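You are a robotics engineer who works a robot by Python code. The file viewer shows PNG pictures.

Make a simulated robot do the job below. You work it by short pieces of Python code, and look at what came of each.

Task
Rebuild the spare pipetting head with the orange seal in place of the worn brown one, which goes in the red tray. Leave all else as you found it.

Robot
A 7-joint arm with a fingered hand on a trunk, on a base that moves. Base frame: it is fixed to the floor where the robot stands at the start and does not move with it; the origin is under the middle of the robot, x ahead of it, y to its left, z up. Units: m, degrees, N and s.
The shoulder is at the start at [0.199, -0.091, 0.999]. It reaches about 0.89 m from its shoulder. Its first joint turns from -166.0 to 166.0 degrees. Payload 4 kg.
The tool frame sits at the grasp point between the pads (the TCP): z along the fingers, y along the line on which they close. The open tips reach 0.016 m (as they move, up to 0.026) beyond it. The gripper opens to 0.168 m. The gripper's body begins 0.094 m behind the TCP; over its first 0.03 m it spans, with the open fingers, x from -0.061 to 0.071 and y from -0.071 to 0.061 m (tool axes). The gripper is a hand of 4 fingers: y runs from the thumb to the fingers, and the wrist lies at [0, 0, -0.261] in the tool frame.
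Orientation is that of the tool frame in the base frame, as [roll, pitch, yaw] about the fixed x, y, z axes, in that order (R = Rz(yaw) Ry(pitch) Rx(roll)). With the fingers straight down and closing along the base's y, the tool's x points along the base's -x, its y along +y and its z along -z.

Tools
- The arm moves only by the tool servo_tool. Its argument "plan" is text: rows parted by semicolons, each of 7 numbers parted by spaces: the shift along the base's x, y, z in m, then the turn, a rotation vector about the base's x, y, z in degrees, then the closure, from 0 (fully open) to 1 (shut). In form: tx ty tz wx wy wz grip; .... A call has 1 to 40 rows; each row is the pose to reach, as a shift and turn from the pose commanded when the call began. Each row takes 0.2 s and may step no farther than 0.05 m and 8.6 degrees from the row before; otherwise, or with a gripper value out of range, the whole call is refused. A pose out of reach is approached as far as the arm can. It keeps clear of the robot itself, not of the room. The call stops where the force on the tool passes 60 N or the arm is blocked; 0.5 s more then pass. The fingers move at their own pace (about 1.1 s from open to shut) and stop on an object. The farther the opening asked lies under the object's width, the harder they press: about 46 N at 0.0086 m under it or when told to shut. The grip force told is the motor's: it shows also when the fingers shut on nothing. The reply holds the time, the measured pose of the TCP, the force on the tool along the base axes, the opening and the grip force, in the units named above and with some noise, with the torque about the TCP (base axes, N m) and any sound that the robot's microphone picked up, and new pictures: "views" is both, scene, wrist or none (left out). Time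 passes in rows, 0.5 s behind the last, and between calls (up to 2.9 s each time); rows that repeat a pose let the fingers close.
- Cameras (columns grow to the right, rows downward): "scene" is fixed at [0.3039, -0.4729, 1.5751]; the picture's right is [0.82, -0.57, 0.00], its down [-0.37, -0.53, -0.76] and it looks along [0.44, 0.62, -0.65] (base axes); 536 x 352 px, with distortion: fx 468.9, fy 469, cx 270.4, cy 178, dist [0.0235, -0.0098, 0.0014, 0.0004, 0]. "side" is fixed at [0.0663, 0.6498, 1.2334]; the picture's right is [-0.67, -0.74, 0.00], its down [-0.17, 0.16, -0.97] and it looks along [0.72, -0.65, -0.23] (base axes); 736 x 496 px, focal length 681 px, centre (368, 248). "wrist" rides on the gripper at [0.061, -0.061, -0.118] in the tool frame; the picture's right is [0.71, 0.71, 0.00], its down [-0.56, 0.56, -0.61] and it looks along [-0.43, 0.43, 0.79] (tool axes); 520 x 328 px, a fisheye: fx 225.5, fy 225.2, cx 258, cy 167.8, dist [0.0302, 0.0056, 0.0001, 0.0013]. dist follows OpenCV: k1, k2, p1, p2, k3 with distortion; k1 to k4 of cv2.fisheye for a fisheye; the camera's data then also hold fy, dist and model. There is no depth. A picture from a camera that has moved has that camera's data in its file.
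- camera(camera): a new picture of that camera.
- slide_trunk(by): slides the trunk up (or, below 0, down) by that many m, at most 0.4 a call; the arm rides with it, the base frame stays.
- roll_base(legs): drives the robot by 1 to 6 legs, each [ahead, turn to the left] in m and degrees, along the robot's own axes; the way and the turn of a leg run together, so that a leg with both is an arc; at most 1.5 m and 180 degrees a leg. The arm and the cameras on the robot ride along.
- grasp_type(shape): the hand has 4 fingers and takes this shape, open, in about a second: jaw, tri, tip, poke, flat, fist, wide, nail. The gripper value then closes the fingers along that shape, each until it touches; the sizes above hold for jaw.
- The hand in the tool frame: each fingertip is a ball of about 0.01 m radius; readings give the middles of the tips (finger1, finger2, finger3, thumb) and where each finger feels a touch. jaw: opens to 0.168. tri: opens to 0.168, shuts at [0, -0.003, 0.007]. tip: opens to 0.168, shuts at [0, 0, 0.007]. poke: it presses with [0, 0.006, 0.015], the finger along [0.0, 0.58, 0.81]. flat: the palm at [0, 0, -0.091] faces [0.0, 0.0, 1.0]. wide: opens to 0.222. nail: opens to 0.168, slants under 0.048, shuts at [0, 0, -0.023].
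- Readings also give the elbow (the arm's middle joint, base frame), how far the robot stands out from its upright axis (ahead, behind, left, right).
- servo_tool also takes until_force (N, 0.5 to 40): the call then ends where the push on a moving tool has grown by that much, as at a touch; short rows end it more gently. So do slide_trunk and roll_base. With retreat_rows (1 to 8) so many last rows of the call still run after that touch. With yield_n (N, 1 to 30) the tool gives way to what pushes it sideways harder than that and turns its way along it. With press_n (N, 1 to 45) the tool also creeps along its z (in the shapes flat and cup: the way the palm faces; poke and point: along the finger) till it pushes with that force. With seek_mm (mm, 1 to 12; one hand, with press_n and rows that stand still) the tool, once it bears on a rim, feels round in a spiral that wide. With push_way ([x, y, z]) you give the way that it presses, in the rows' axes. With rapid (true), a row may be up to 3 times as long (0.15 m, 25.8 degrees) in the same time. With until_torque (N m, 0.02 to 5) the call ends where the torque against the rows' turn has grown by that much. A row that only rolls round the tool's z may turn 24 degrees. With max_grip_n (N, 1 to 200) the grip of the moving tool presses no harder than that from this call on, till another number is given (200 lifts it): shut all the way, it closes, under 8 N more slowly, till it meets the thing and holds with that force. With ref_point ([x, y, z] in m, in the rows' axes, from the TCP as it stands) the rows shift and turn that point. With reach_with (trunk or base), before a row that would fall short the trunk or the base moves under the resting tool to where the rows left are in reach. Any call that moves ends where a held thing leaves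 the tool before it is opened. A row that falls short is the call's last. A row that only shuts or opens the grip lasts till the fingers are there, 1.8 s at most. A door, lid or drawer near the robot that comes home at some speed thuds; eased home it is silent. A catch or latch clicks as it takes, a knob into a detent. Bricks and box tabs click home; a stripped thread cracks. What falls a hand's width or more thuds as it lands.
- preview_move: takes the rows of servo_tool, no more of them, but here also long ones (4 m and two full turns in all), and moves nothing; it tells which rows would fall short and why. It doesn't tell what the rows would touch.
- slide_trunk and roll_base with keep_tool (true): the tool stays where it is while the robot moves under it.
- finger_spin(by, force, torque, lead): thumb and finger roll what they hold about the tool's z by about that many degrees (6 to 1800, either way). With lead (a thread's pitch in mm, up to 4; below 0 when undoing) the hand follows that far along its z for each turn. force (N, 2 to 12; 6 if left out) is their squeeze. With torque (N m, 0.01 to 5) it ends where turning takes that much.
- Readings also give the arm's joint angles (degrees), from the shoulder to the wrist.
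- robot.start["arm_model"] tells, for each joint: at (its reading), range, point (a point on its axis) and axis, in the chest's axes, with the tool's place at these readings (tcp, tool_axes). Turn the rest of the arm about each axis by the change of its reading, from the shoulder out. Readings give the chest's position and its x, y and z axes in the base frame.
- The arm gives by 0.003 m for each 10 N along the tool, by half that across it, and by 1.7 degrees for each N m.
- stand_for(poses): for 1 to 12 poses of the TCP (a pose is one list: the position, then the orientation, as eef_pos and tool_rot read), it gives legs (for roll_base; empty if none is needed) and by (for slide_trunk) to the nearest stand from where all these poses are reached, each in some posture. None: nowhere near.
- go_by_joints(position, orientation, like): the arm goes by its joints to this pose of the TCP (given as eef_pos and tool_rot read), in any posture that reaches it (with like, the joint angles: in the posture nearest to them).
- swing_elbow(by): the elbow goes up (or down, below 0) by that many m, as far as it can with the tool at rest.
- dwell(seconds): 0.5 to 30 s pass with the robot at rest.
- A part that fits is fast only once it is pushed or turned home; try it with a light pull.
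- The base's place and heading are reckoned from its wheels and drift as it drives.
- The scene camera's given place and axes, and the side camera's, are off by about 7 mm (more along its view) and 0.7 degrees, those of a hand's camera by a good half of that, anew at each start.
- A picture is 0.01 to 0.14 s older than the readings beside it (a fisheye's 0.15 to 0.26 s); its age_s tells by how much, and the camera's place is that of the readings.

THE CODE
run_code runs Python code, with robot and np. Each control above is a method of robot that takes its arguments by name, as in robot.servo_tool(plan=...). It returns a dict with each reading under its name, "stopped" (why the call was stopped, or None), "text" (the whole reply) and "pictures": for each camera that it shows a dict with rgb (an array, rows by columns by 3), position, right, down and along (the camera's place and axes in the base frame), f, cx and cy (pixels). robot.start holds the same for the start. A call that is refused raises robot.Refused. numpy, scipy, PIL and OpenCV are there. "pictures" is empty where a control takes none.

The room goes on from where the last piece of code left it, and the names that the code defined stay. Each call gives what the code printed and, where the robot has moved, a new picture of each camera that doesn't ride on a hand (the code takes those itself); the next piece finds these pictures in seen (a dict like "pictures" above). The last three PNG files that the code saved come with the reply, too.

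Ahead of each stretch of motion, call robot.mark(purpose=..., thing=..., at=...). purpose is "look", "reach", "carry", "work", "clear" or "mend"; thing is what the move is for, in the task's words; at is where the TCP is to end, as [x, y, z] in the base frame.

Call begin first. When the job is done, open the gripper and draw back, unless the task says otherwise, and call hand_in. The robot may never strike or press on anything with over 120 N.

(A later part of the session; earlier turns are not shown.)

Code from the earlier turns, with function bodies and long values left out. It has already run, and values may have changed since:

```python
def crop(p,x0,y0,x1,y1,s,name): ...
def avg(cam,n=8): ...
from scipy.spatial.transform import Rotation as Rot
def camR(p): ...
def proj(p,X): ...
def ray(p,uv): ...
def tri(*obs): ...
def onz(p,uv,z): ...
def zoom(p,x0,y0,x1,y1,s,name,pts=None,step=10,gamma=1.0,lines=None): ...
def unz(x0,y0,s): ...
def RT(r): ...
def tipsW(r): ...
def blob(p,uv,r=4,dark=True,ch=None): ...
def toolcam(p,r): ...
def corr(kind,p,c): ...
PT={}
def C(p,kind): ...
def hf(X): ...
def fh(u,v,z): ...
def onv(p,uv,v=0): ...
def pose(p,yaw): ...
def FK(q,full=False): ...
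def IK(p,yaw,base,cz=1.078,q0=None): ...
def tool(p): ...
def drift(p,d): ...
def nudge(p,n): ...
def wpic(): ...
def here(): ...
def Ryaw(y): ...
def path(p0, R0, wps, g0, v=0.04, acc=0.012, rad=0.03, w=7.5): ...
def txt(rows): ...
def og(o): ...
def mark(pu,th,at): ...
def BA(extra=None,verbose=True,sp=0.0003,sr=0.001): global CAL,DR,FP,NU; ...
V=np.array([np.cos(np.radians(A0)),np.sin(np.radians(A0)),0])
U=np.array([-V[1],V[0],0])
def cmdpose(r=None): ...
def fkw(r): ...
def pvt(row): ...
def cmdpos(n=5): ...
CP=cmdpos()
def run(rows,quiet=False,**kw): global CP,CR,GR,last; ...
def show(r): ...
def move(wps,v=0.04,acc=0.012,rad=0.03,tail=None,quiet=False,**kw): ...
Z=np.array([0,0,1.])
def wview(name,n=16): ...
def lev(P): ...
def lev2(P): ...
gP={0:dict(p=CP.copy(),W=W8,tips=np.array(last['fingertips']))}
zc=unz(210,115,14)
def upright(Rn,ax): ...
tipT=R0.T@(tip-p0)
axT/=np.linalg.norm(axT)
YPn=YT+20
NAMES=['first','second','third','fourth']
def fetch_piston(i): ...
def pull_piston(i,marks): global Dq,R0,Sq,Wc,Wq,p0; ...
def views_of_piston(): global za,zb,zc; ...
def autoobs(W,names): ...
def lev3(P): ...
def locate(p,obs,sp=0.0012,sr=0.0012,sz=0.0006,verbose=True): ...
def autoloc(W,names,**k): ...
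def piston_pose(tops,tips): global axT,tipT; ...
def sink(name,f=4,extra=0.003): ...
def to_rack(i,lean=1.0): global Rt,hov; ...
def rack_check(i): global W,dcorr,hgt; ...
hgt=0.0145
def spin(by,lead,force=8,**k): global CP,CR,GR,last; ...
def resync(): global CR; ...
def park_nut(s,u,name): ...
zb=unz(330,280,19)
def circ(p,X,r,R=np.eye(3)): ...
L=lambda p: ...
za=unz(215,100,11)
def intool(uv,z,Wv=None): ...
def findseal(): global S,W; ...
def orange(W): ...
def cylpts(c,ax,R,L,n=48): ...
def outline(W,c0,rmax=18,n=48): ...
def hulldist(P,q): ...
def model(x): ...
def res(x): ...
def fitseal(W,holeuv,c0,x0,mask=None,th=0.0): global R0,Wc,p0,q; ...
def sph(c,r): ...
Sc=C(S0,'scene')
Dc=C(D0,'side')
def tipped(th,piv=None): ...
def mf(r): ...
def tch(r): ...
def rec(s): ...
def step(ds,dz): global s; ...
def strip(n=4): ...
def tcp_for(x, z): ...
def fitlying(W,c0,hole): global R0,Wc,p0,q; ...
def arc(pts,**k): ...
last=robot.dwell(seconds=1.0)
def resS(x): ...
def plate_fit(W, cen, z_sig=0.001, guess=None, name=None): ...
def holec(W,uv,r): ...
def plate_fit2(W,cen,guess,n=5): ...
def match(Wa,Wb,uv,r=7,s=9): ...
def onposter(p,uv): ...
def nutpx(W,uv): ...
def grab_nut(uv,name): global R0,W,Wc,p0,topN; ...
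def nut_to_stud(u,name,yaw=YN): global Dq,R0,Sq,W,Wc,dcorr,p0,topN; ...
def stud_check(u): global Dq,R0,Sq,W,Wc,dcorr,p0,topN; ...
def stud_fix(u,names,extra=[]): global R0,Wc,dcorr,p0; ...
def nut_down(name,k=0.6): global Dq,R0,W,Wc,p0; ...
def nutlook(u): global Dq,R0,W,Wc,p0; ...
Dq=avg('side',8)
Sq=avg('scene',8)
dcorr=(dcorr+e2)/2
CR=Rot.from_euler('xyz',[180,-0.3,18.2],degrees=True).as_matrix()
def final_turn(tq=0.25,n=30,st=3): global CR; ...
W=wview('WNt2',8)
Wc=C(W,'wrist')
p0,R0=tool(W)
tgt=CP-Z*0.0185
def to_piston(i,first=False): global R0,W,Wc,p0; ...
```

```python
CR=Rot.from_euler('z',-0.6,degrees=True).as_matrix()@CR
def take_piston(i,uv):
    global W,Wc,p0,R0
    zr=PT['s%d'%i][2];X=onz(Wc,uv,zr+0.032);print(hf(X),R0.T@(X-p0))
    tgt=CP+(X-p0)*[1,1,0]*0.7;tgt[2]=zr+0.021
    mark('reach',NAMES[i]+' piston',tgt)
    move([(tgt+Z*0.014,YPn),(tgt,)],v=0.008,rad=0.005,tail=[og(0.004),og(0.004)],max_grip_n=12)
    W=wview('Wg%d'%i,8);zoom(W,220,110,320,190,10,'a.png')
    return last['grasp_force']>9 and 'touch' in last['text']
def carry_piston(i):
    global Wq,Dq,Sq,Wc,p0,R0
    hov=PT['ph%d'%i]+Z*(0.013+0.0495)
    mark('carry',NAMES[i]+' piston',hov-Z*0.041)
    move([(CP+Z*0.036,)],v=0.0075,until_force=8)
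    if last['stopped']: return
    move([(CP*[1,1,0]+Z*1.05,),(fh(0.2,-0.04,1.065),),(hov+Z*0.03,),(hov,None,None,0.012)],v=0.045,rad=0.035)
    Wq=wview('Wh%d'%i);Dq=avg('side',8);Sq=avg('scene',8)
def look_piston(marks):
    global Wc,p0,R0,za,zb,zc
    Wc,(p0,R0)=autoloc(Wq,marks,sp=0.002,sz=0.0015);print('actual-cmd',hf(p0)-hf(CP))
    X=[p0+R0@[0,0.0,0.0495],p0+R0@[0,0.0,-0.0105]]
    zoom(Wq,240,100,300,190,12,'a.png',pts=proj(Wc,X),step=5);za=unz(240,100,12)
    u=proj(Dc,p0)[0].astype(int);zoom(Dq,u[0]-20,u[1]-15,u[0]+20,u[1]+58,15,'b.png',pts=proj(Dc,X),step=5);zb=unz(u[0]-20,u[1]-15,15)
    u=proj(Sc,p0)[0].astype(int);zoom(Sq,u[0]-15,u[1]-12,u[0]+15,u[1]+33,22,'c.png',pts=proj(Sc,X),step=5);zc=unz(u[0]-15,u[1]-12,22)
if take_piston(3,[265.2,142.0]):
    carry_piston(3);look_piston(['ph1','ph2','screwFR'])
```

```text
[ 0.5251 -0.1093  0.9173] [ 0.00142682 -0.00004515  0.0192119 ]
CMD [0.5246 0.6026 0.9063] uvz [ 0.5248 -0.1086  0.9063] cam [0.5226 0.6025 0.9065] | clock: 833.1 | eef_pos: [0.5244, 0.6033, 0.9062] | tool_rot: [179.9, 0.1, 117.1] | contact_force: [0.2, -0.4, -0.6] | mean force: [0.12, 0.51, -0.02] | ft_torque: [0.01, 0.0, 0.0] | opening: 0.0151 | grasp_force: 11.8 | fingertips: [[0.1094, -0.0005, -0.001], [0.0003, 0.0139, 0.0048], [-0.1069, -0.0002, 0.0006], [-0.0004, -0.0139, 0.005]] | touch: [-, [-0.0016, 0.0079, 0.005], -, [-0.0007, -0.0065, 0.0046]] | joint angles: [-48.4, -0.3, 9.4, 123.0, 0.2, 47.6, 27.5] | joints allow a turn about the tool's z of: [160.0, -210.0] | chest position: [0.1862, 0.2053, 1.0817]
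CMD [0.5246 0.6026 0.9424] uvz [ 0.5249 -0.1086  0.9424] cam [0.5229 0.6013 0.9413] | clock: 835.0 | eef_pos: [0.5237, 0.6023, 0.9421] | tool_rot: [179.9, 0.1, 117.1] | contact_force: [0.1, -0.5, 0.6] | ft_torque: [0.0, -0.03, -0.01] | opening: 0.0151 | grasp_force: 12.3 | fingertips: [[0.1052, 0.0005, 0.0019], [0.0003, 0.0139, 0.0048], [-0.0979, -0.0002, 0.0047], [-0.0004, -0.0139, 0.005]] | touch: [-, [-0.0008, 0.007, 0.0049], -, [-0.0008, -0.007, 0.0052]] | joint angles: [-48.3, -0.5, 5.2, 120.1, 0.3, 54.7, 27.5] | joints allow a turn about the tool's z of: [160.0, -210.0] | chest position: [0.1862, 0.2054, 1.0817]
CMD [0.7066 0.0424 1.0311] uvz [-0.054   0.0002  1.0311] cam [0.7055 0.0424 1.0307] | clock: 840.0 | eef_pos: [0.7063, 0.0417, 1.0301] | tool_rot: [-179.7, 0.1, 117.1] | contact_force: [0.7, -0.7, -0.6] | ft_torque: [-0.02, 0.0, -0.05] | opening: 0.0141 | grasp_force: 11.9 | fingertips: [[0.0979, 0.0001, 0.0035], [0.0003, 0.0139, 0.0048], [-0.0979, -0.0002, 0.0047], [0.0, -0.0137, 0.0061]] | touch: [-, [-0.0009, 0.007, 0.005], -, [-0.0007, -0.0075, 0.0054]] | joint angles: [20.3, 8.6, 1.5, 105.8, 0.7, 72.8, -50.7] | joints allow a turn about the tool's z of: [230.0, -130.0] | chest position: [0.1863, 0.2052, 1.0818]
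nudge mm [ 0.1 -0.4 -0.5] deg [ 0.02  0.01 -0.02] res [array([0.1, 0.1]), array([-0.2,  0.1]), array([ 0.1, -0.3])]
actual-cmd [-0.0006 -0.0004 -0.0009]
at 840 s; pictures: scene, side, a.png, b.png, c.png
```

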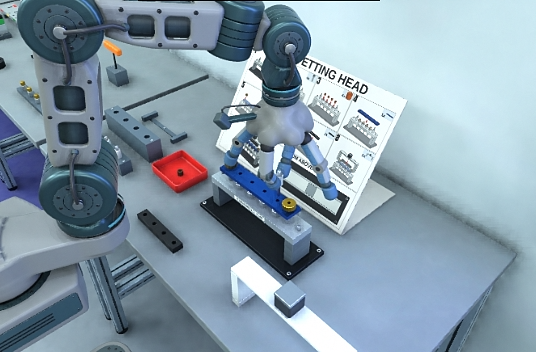

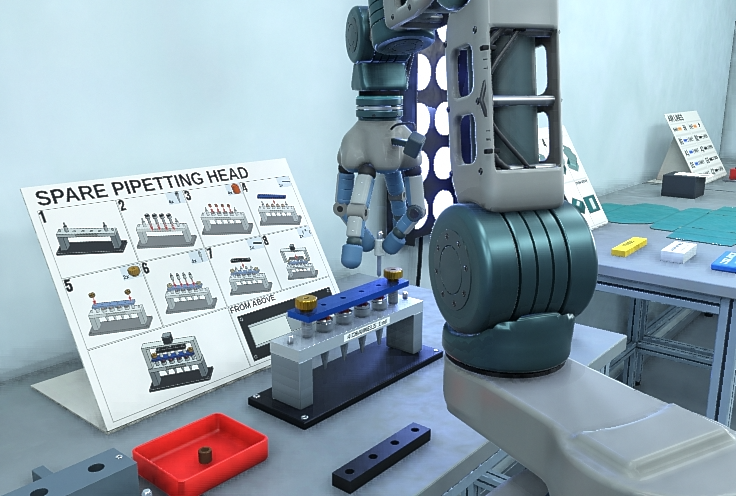

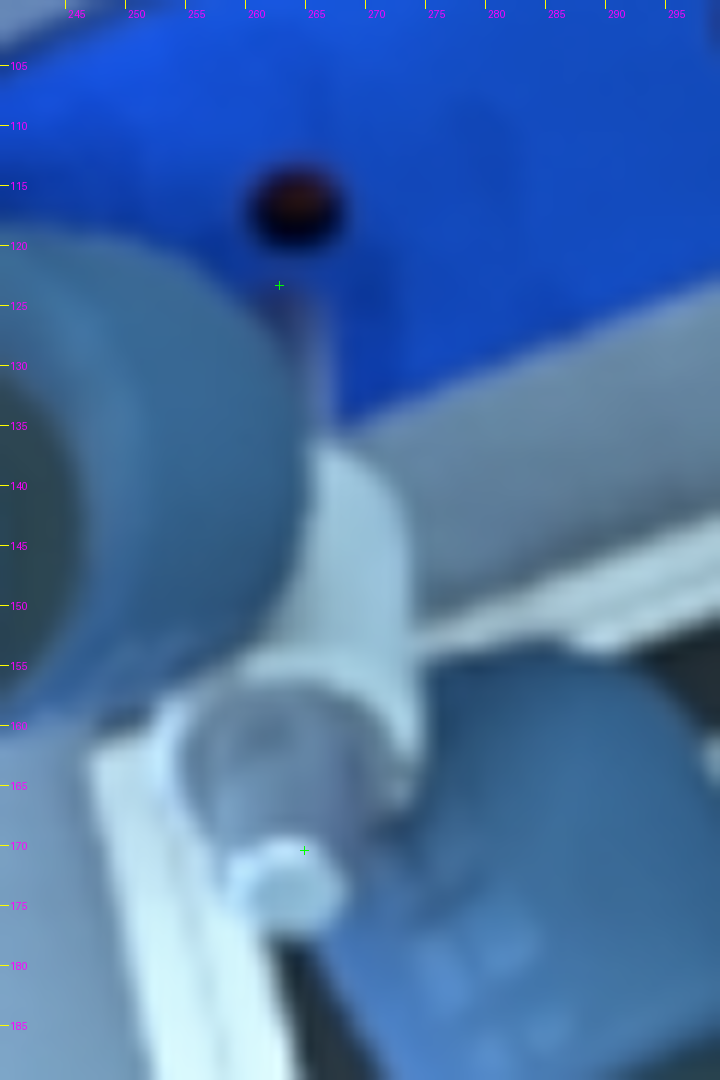

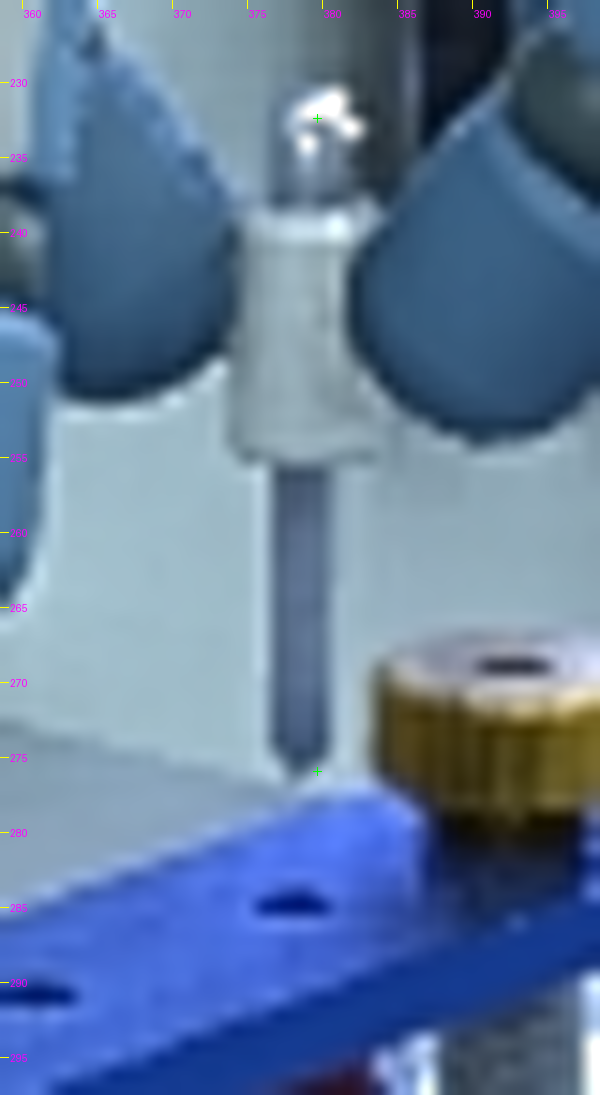

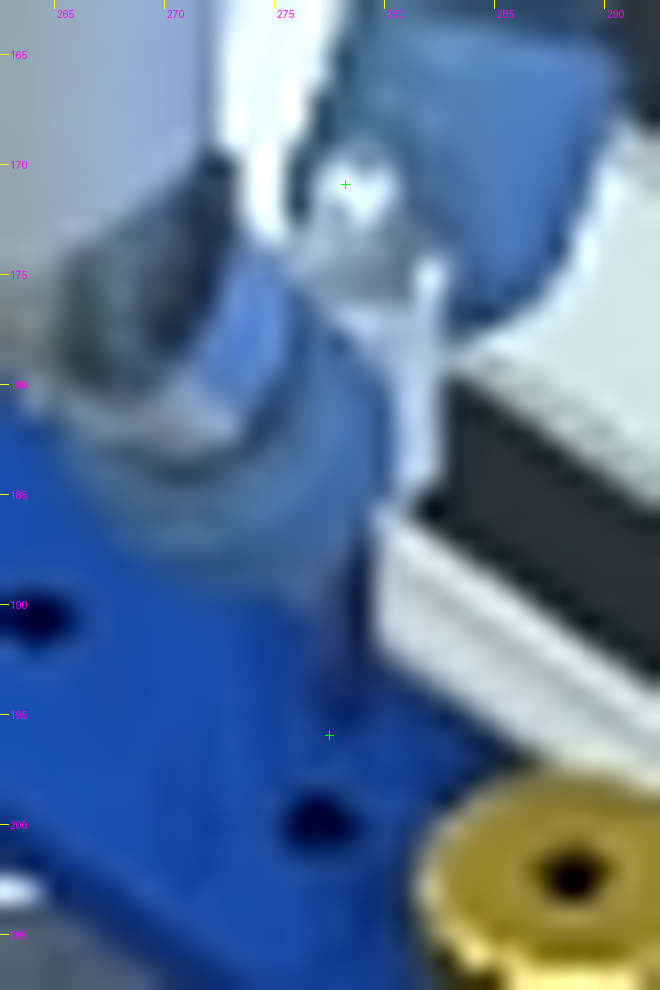

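```python
piston_pose([(287,888),(312,115),(357,185)],[(290,308),(299,768),(340,720)])
def hole_px(i):
    o=[(Dc,blob(Dq,proj(Dc,PT['ph%d'%i])[0],3.6,True,ch=lambda im:im[:,:,2])),(Sc,blob(Sq,proj(Sc,PT['ph%d'%i])[0],3.0,True,ch=lambda im:im[:,:,2])),(Wc,blob(Wq,proj(Wc,PT['ph%d'%i])[0],6.5,True,ch=lambda im:im[:,:,2]))]
    X,e=tri(*o);print('hole',hf(X),e);return X
def piston_corr(i):
    global dcorr,hgt
    X=hole_px(i);e=X-(p0+R0@tipT);dcorr=e*[1,1,0];hgt=-e[2];w=R0@axT;print('corr uv',np.round([e@U,e@V],4),'hgt',round(hgt,4),'lean uv deg',np.round(np.degrees([w@U,w@V]),1))
piston_corr(3)
```

```text
topT [-0.0013  0.0007 -0.0107] [array([ 0.6, -1. ]), array([ 0.2, -0.2]), array([ 0.3, -0.1])] tipT [-0.0003  0.0017  0.0492] [array([ 0.4, -0.1]), array([ 0.1, -0.1]), array([0.1, 0.1])] lean [0.9 1. ]
hole [-0.0532  0.0006  0.9686] [array([ 0.2, -0.1]), array([0.1, 0.1]), array([ 0.6, -0. ])]
corr uv [ 0.0012 -0.0007] hgt 0.0124 lean uv deg [1.1 0.5]
at 840 s; pictures: none, as the robot has not moved
```

```python
def sink2(name,f=4,extra=0.003,k=0.85):
    c0=CP.copy();w=R0@axT;v=np.cross(w,[0,0,-1.]);dR=Rot.from_rotvec(v*0.9).as_matrix()
    shift=(R0@tipT-dR@R0@tipT)*[1,1,0];d=dcorr*k+shift
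    mark('carry',name,c0+d-Z*(hgt+0.028))
    move([(c0+d-Z*max(0.002,hgt-0.006),dR@CR),(c0+d-Z*(hgt+0.028+extra),)],v=0.0045,rad=0.001,until_force=f)
    s=c0[2]-CP[2];print('sunk',round(s,4),'expected',round(hgt+0.028,4));return abs(s-hgt-0.028)<0.003
ok=sink2('fourth piston')
Dq=avg('side',8);zoom(Dq,280,230,430,340,8,'b.png')
```

```text
CMD [0.7061 0.0444 0.9876] uvz [-0.052  -0.      0.9876] cam [0.7054 0.0448 0.9881] | clock: 842.3 | eef_pos: [0.7075, 0.0454, 0.9881] | tool_rot: [-179.4, 0.9, 117.1] | contact_force: [-0.5, -1.0, 3.3] | ft_torque: [0.0, 0.01, 0.01] | opening: 0.0141 | grasp_force: 11.8 | fingertips: [[0.0969, -0.0001, 0.0043], [-0.0001, 0.0132, 0.0054], [-0.0979, -0.0002, 0.0047], [0.0, -0.0137, 0.0061]] | touch: [-, [-0.0009, 0.0073, 0.0043], -, [-0.0007, -0.0063, 0.0054]] | joint angles: [19.6, 8.3, 3.3, 112.4, 2.4, 64.0, -51.1] | joints allow a turn about the tool's z of: [240.0, -130.0] | chest position: [0.1861, 0.2051, 1.0818]
sunk 0.0435 expected 0.0404
at 842 s; pictures: scene, side, b.png
```

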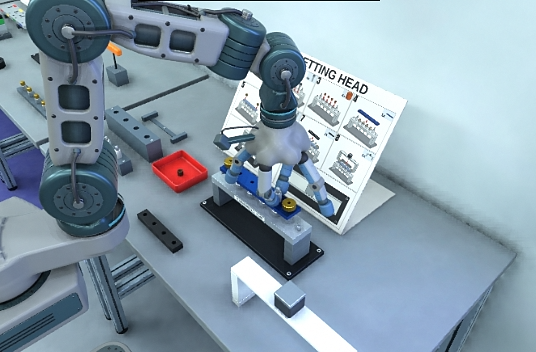

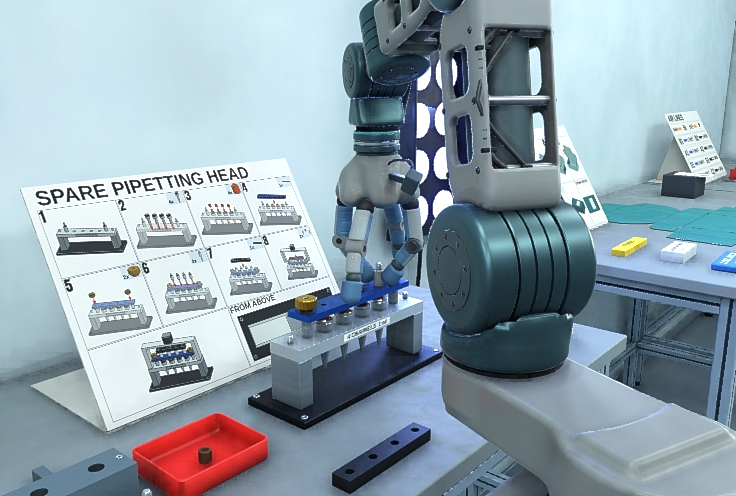

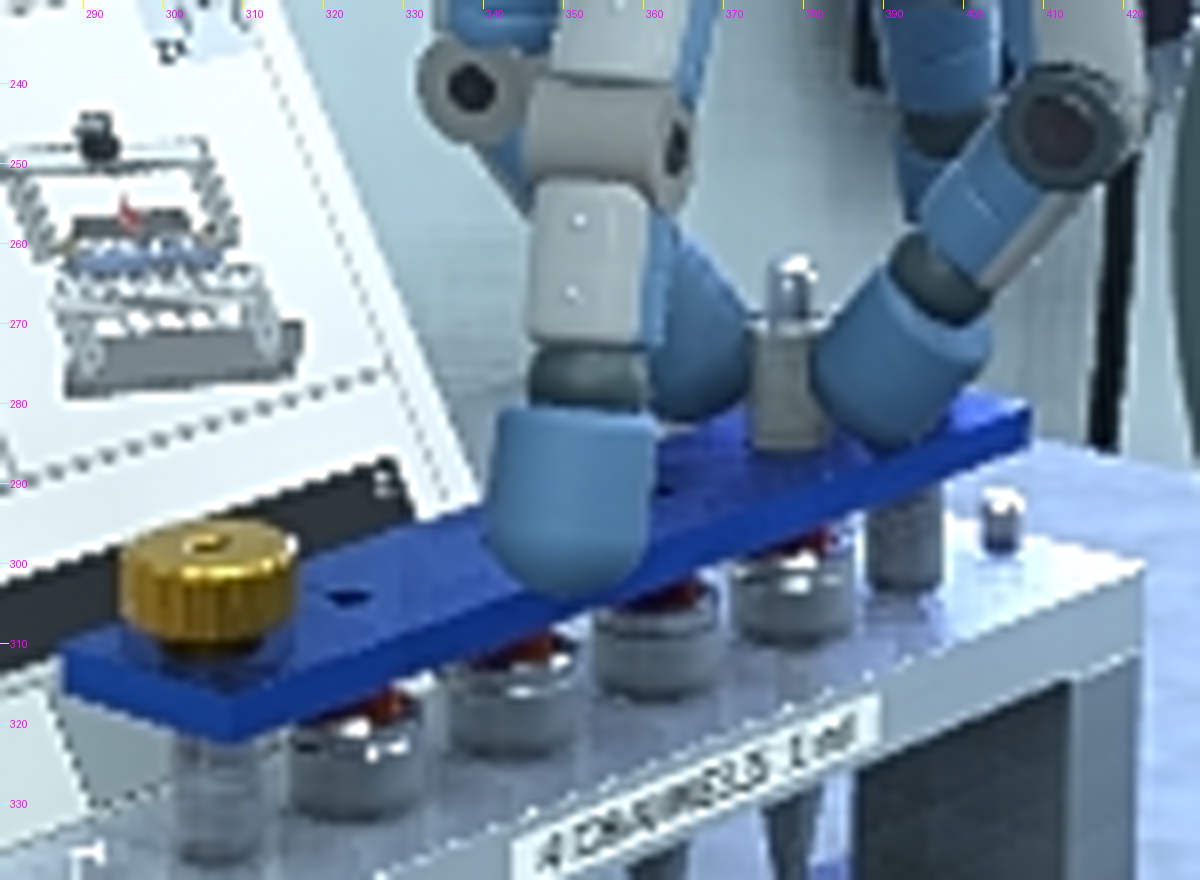

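```python
def release(name):
    mark('clear',name,CP+Z*0.045)
    run([[0,0,0.0006,0,0,0,og(0.032)]],quiet=True)
release('fourth piston');to_piston(2)
```

```text
CMD [0.5312 0.5519 0.9366] uvz [ 0.4737 -0.1085  0.9366] cam [0.5293 0.5517 0.9361] | clock: 848.0 | eef_pos: [0.5299, 0.5523, 0.9344] | tool_rot: [-179.9, 0.1, 117.5] | contact_force: [0.3, 0.2, 0.1] | ft_torque: [0.0, -0.01, -0.02] | opening: 0.0319 | grasp_force: 0.0 | fingertips: [[0.1248, 0.0002, -0.0133], [-0.0001, 0.0253, 0.0062], [-0.1246, -0.0004, -0.0132], [-0.0006, -0.0263, 0.0063]] | joint angles: [-45.1, 1.9, -1.1, 129.1, 0.0, 52.2, 21.9] | joints allow a turn about the tool's z of: [160.0, -210.0] | chest position: [0.1862, 0.2053, 1.082]
at 848 s; pictures: scene, side, a.png
```

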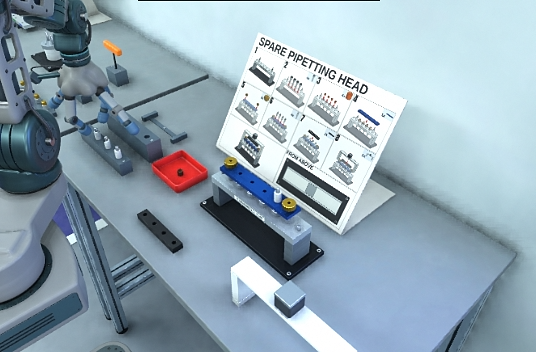

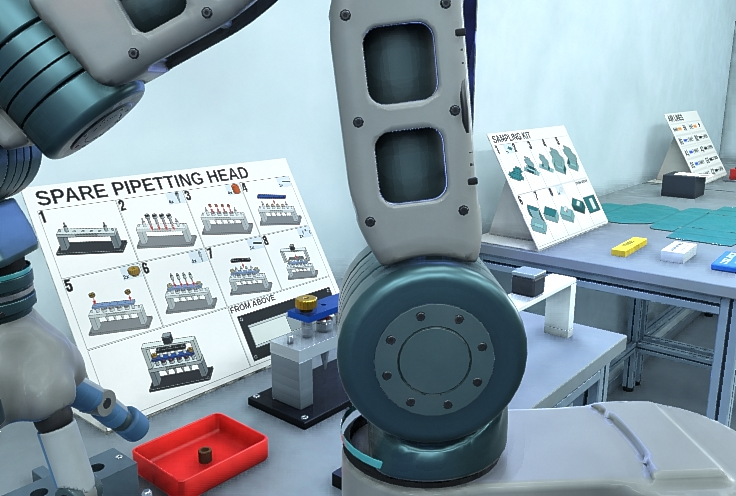

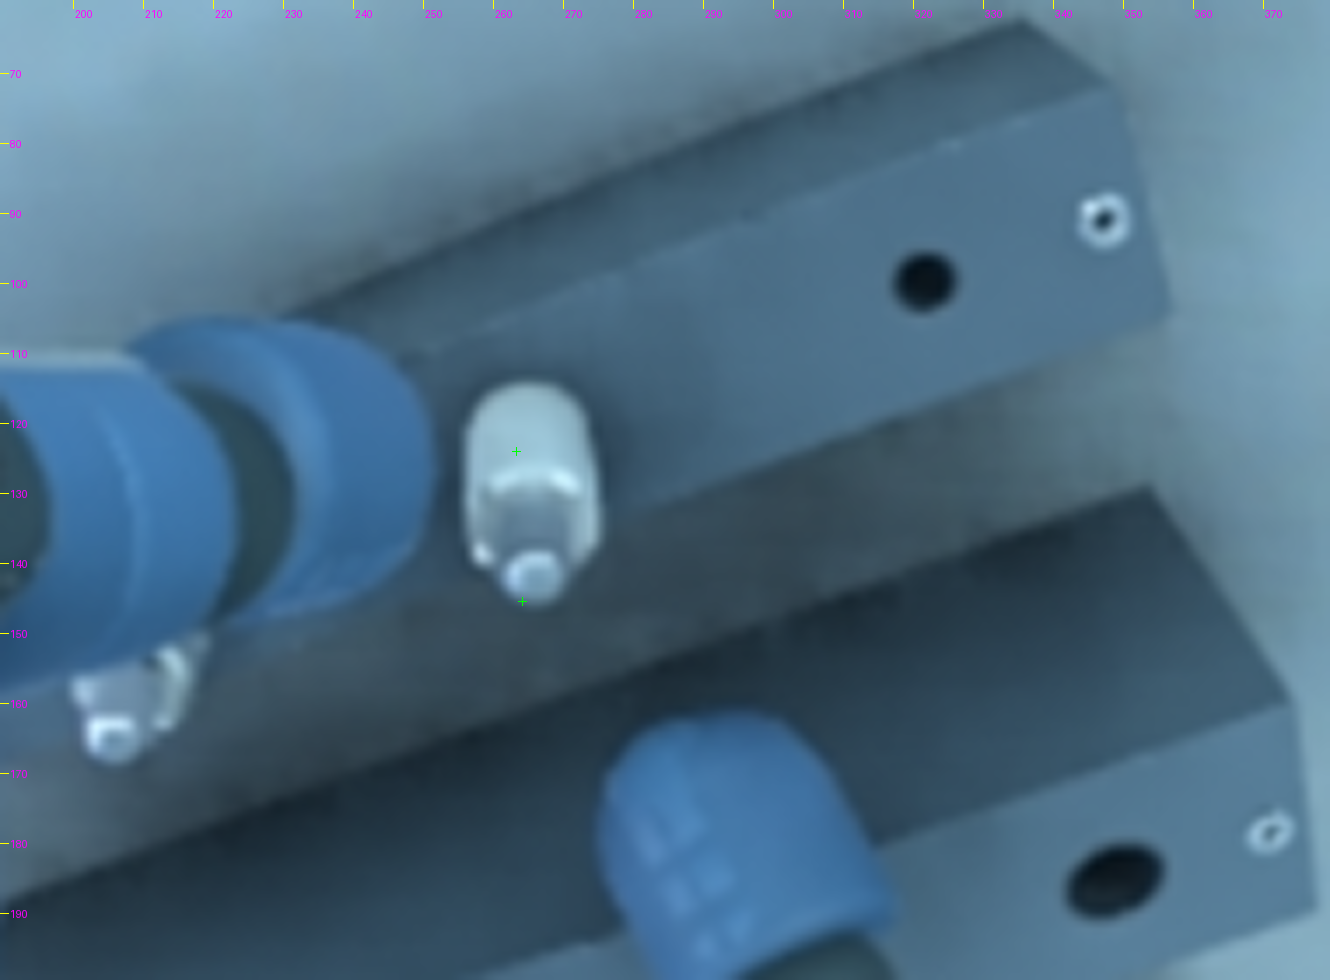

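```python
if take_piston(2,[264.9,144.2]):
    carry_piston(2);look_piston(['ph0','ph1','screwFR'])
```

```text
[ 0.4745 -0.1092  0.9174] [0.00042101 0.00066889 0.01830839]
CMD [0.5315 0.5523 0.9064] uvz [ 0.4741 -0.1082  0.9064] cam [0.5309 0.5513 0.9053] | clock: 850.6 | eef_pos: [0.5318, 0.5526, 0.9049] | tool_rot: [180.0, 0.1, 117.5] | contact_force: [-0.1, 0.3, -0.1] | mean force: [0.09, 0.02, 0.21] | ft_torque: [-0.02, -0.01, -0.03] | opening: 0.0114 | grasp_force: 12.2 | fingertips: [[0.112, 0.0001, -0.0033], [0.0003, 0.0137, 0.0064], [-0.1109, -0.0007, -0.0021], [0.0002, -0.0128, 0.0066]] | touch: [-, [0.0006, 0.0082, 0.0062], -, [0.0014, -0.006, 0.0069]] | joint angles: [-45.0, 1.8, 3.0, 131.3, 0.0, 45.8, 21.8] | joints allow a turn about the tool's z of: [160.0, -210.0] | chest position: [0.1862, 0.2053, 1.082]
CMD [0.5316 0.5522 0.9424] uvz [ 0.474  -0.1082  0.9424] cam [0.5302 0.5515 0.9433] | clock: 852.5 | eef_pos: [0.5325, 0.5523, 0.9423] | tool_rot: [180.0, 0.0, 117.5] | contact_force: [-0.1, -0.1, -0.7] | ft_torque: [0.01, 0.02, -0.03] | opening: 0.0114 | grasp_force: 12.6 | fingertips: [[0.0973, 0.0006, 0.0046], [0.0003, 0.0137, 0.0064], [-0.0977, -0.0009, 0.0051], [0.0002, -0.0128, 0.0066]] | touch: [-, [0.0008, 0.0083, 0.006], -, [0.0028, -0.0052, 0.0058]] | joint angles: [-44.9, 1.6, -1.8, 128.1, 0.0, 53.8, 22.0] | joints allow a turn about the tool's z of: [160.0, -210.0] | chest position: [0.1862, 0.2053, 1.082]
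CMD [0.702  0.0781 1.0311] uvz [-0.018   0.0002  1.0311] cam [0.7009 0.077  1.0317] | clock: 857.0 | eef_pos: [0.7016, 0.0787, 1.0314] | tool_rot: [-179.9, 0.0, 117.5] | contact_force: [0.6, 0.6, -0.9] | ft_torque: [-0.02, 0.01, 0.0] | opening: 0.0113 | grasp_force: 11.9 | fingertips: [[0.0973, 0.0006, 0.0046], [0.0003, 0.0137, 0.0064], [-0.0972, 0.0, 0.0051], [0.0002, -0.0128, 0.0066]] | touch: [-, [0.0013, 0.0081, 0.0058], -, [0.0021, -0.0059, 0.006]] | joint angles: [16.2, 9.4, -1.8, 109.3, 0.3, 72.7, -47.3] | joints allow a turn about the tool's z of: [230.0, -140.0] | chest position: [0.1864, 0.2051, 1.0816]
nudge mm [ 0.6 -0.4 -0.3] deg [ 0.04  0.02 -0.04] res [array([0.3, 0.1]), array([-0.4,  0.3]), array([ 0.2, -0.6])]
actual-cmd [-0.0006  0.      0.    ]
at 857 s; pictures: scene, side, a.png, b.png, c.png
```

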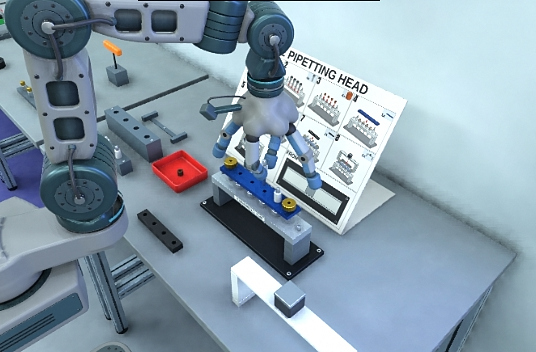

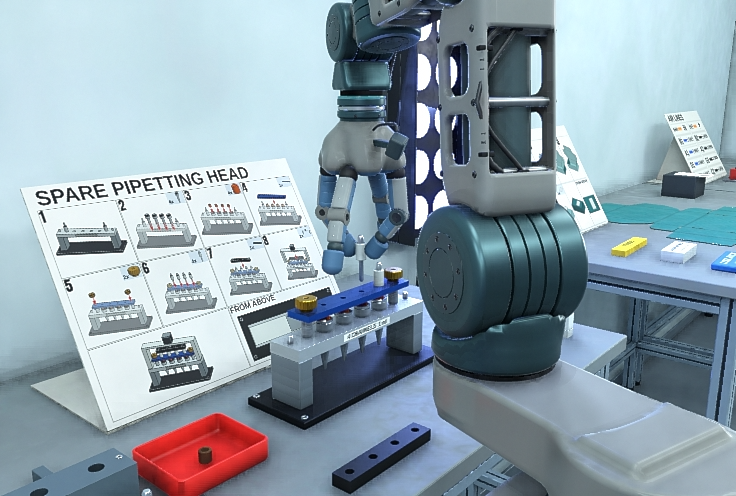

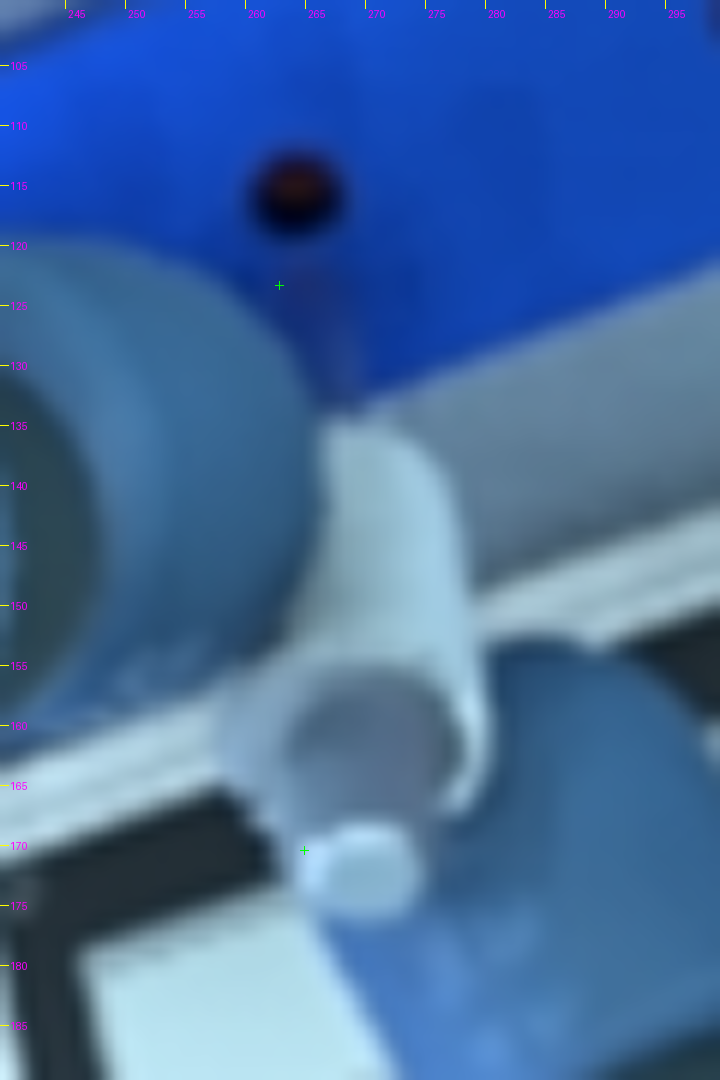

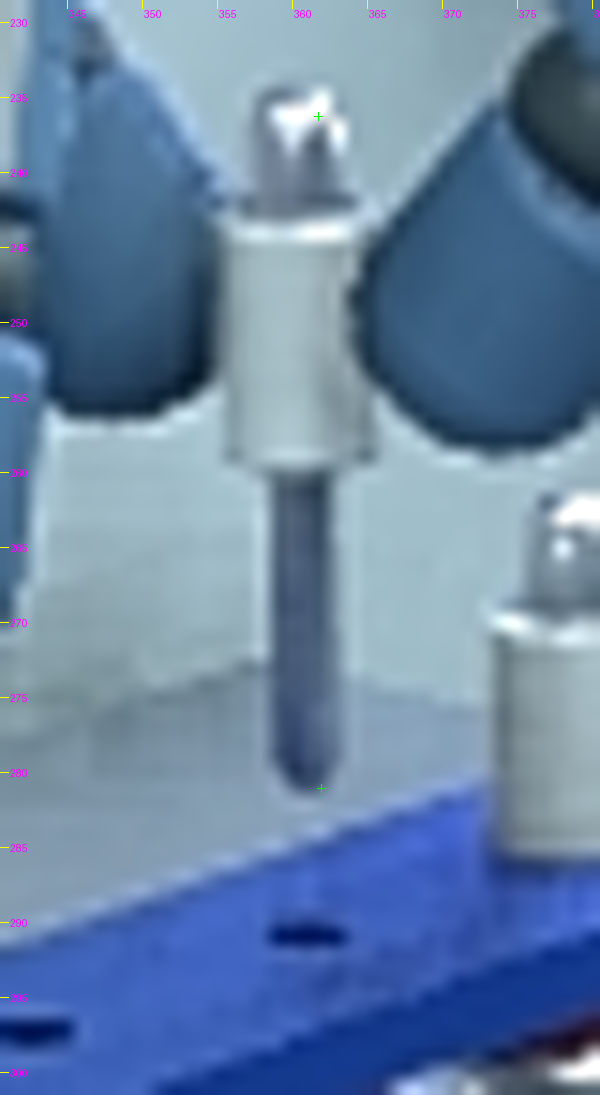

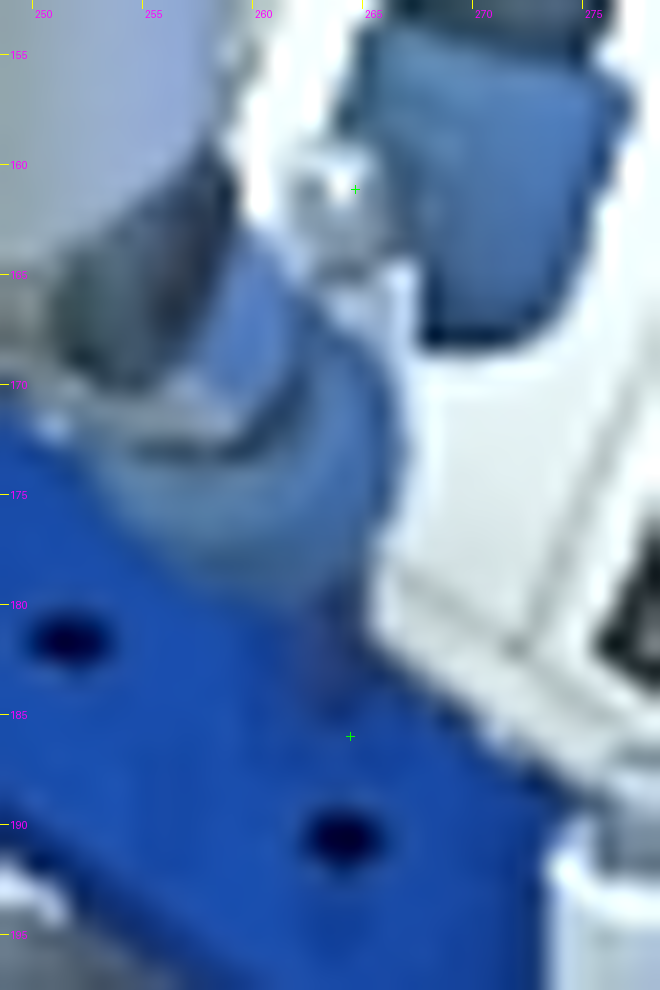

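```python
piston_pose([(362,872),(298,112),(338,178)],[(318,278),(307,785),(332,712)])
piston_corr(2)
if np.linalg.norm(dcorr)<0.003:
    ok=sink2('third piston',extra=0.002)
    Dq=avg('side',8);zoom(Dq,280,230,430,340,8,'b.png')
```

```text
topT [ 0.0018  0.0014 -0.0111] [array([-0.9, -1.5]), array([-0.1,  0. ]), array([ 0.3, -0.4])] tipT [0.0024 0.0008 0.0484] [array([-0.3, -0. ]), array([-0.2, -0.1]), array([-0.1,  0.1])] lean [ 0.5 -0.5]
hole [-0.0171  0.0004  0.9685] [array([-0., -0.]), array([-0.,  0.]), array([0. , 0.1])]
corr uv [-0.0011  0.0005] hgt 0.0142 lean uv deg [ 0.4 -1. ]
CMD [0.7017 0.0774 0.9869] uvz [-0.0187 -0.0002  0.9869] cam [0.7003 0.0745 0.9885] | clock: 859.3 | eef_pos: [0.7024, 0.076, 0.9872] | tool_rot: [179.3, 0.5, 117.5] | contact_force: [0.2, 0.5, 0.6] | ft_torque: [-0.01, -0.02, 0.0] | opening: 0.0113 | grasp_force: 12.3 | fingertips: [[0.0973, 0.0006, 0.0046], [0.0003, 0.0137, 0.0064], [-0.0972, 0.0, 0.0051], [0.0002, -0.0128, 0.0066]] | touch: [-, [0.0014, 0.0076, 0.0061], -, [0.0019, -0.006, 0.006]] | joint angles: [16.3, 9.8, -0.2, 116.5, -0.4, 62.8, -47.1] | joints allow a turn about the tool's z of: [230.0, -140.0] | chest position: [0.1863, 0.2051, 1.0816]
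sunk 0.0442 expected 0.0422
at 859 s; pictures: scene, side, b.png
```

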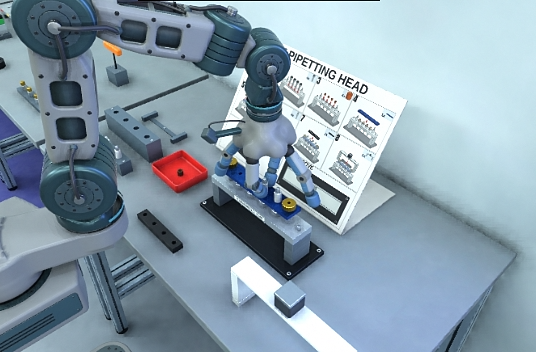

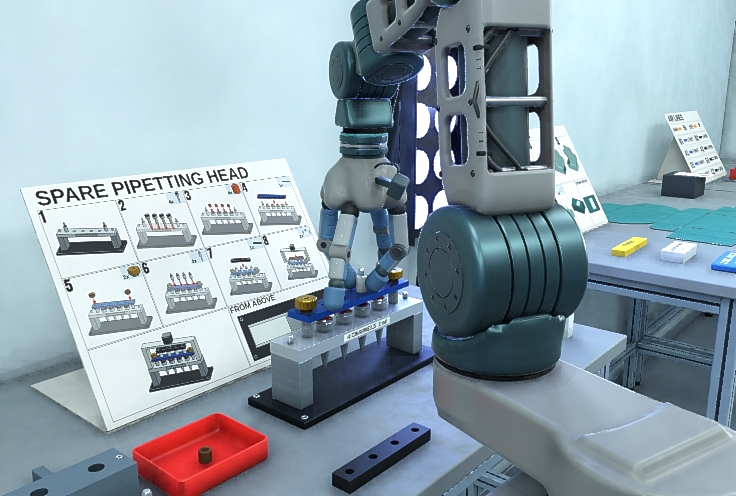

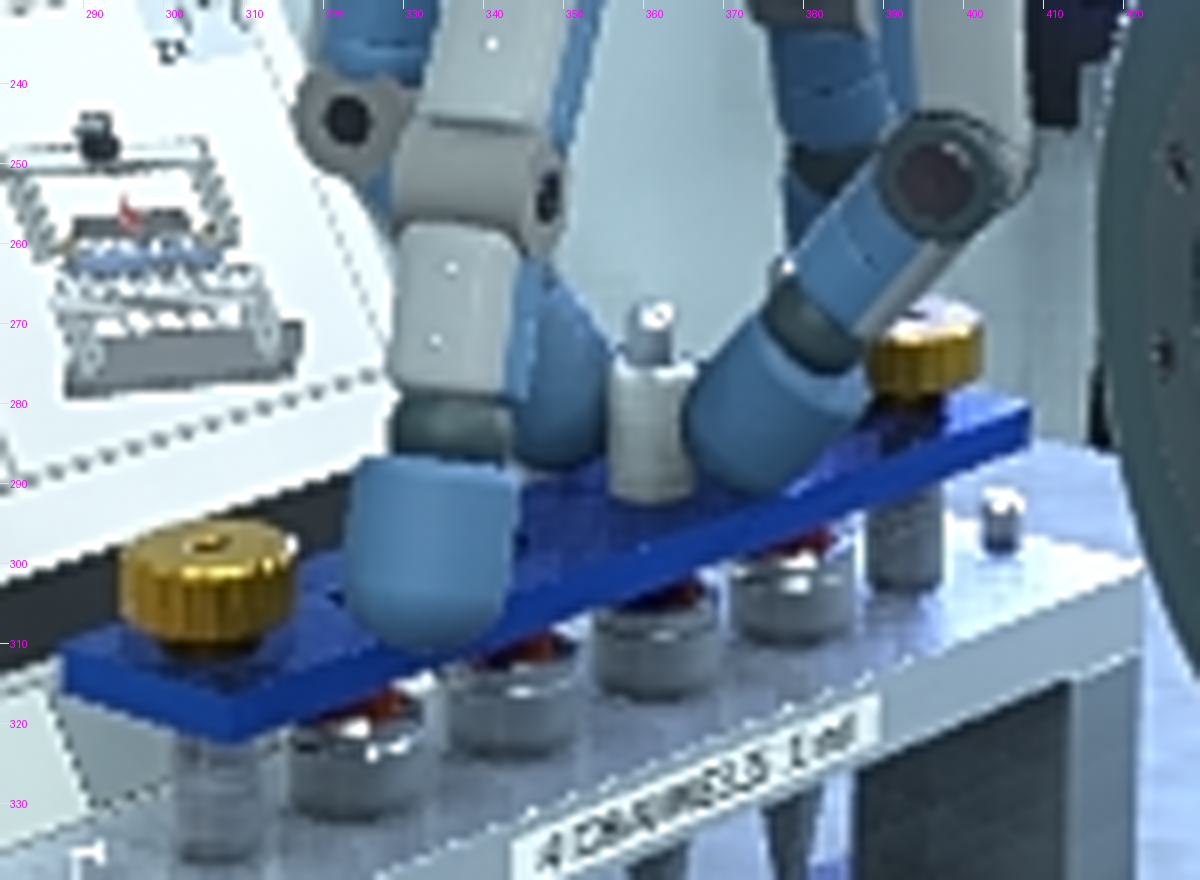

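```python
release('third piston');to_piston(1)
```

```text
CMD [0.5377 0.5024 0.9366] uvz [ 0.4238 -0.1085  0.9366] cam [0.5354 0.5026 0.9363] | clock: 864.7 | eef_pos: [0.5365, 0.5032, 0.9353] | tool_rot: [-180.0, 0.3, 117.1] | contact_force: [-0.4, 0.7, 0.0] | ft_torque: [0.01, -0.01, 0.0] | opening: 0.0336 | grasp_force: 0.1 | fingertips: [[0.1242, 0.0001, -0.0116], [0.0001, 0.0254, 0.0055], [-0.1243, -0.0007, -0.013], [0.0003, -0.0246, 0.0063]] | joint angles: [-41.8, 4.4, -8.0, 136.1, 0.4, 52.0, 16.1] | joints allow a turn about the tool's z of: [170.0, -210.0] | chest position: [0.1862, 0.2053, 1.082]
at 865 s; pictures: scene, side, a.png
```

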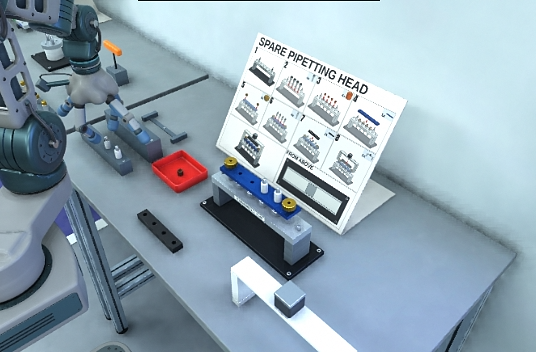

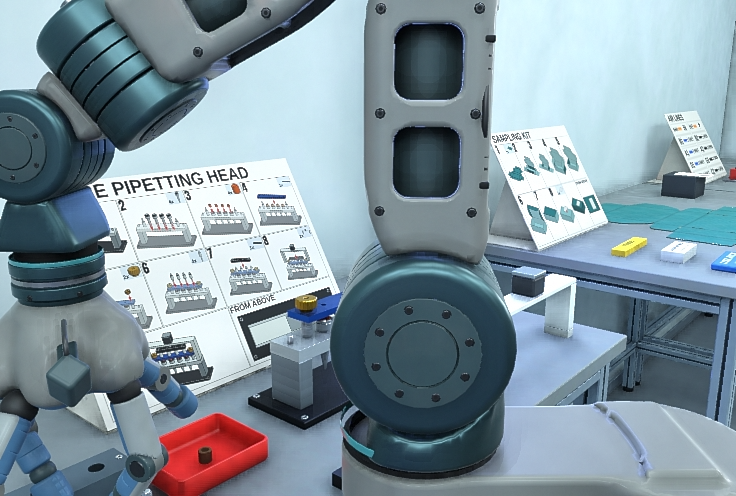

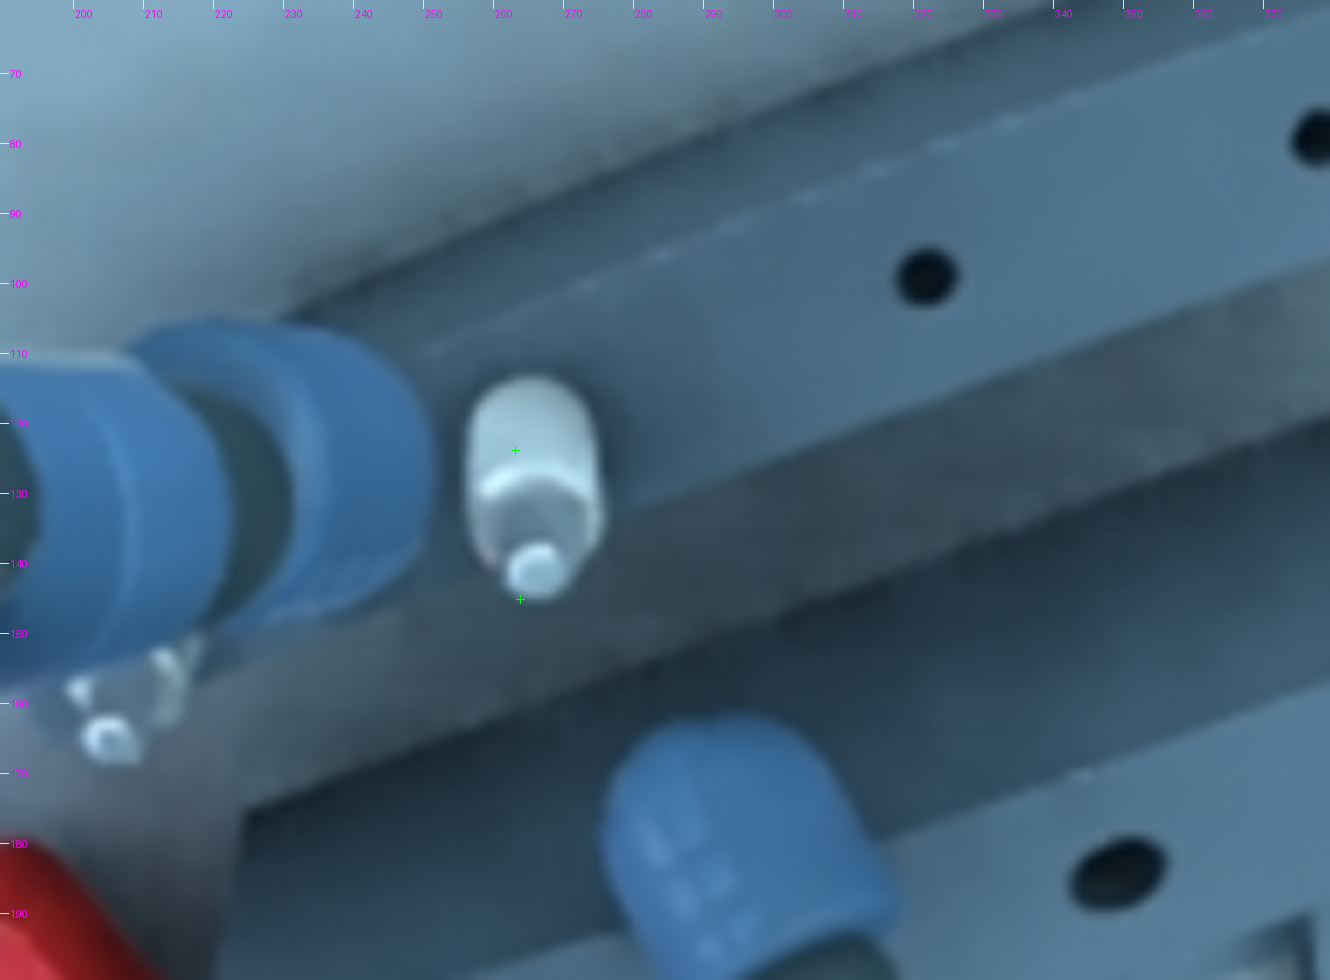

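```python
if take_piston(1,[266.0,141.6]):
    carry_piston(1);look_piston(['ph0','screwFL','screwFR'])
```

```text
[ 0.4263 -0.1105  0.9174] [ 0.00225334 -0.00014034  0.01867915]
CMD [0.5368 0.5037 0.9064] uvz [ 0.4252 -0.1091  0.9064] cam [0.5353 0.503  0.9069] | clock: 867.5 | eef_pos: [0.5365, 0.5035, 0.9059] | tool_rot: [-180.0, 0.3, 117.1] | contact_force: [0.1, -0.1, -0.4] | mean force: [0.08, 0.12, 0.4] | ft_torque: [-0.01, 0.02, -0.03] | opening: 0.0144 | grasp_force: 11.8 | fingertips: [[0.1084, -0.0001, -0.0001], [-0.0006, 0.0134, 0.0044], [-0.1079, 0.0003, -0.0009], [-0.0003, -0.0131, 0.0045]] | touch: [-, [0.0012, 0.0067, 0.0066], -, [0.0006, -0.0069, 0.0056]] | joint angles: [-41.8, 4.3, -3.6, 138.8, 0.4, 44.8, 16.2] | joints allow a turn about the tool's z of: [170.0, -210.0] | chest position: [0.1862, 0.2053, 1.082]
CMD [0.5368 0.5038 0.9424] uvz [ 0.4253 -0.1091  0.9424] cam [0.536  0.5035 0.9426] | clock: 869.3 | eef_pos: [0.5362, 0.5034, 0.9423] | tool_rot: [179.9, 0.2, 117.1] | contact_force: [0.2, 0.1, 0.3] | ft_torque: [-0.01, 0.0, 0.01] | opening: 0.0144 | grasp_force: 12.0 | fingertips: [[0.1013, -0.0003, 0.0039], [-0.0006, 0.0134, 0.0044], [-0.0974, -0.0004, 0.0048], [-0.0003, -0.0131, 0.0045]] | touch: [-, [0.0007, 0.0072, 0.0059], -, [0.0007, -0.0066, 0.0053]] | joint angles: [-41.7, 4.1, -8.8, 135.4, 0.4, 53.3, 16.2] | joints allow a turn about the tool's z of: [170.0, -210.0] | chest position: [0.1861, 0.2052, 1.082]
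CMD [0.6974 0.1138 1.0311] uvz [0.018  0.0002 1.0311] cam [0.6955 0.1127 1.031 ] | clock: 873.6 | eef_pos: [0.6963, 0.1136, 1.0305] | tool_rot: [-179.9, 0.0, 117.3] | contact_force: [0.2, 0.7, 0.1] | ft_torque: [-0.02, -0.04, -0.02] | opening: 0.0145 | grasp_force: 11.3 | fingertips: [[0.1013, -0.0003, 0.0039], [-0.0006, 0.0134, 0.0044], [-0.0974, -0.0004, 0.0048], [-0.0003, -0.0131, 0.0045]] | touch: [-, [0.0013, 0.0073, 0.0043], -, [0.0008, -0.0072, 0.0051]] | joint angles: [11.7, 10.3, -4.9, 112.7, -0.1, 72.3, -43.1] | joints allow a turn about the tool's z of: [230.0, -140.0] | chest position: [0.1862, 0.2052, 1.0814]
nudge mm [ 0.6  0.3 -2.8] deg [ 0.11  0.03 -0.05] res [array([-0.6,  0.5]), array([ 0.4, -0.2]), array([ 0.5, -0.8])]
actual-cmd [-0.0001 -0.0004 -0.003 ]
at 874 s; pictures: scene, side, a.png, b.png, c.png
```

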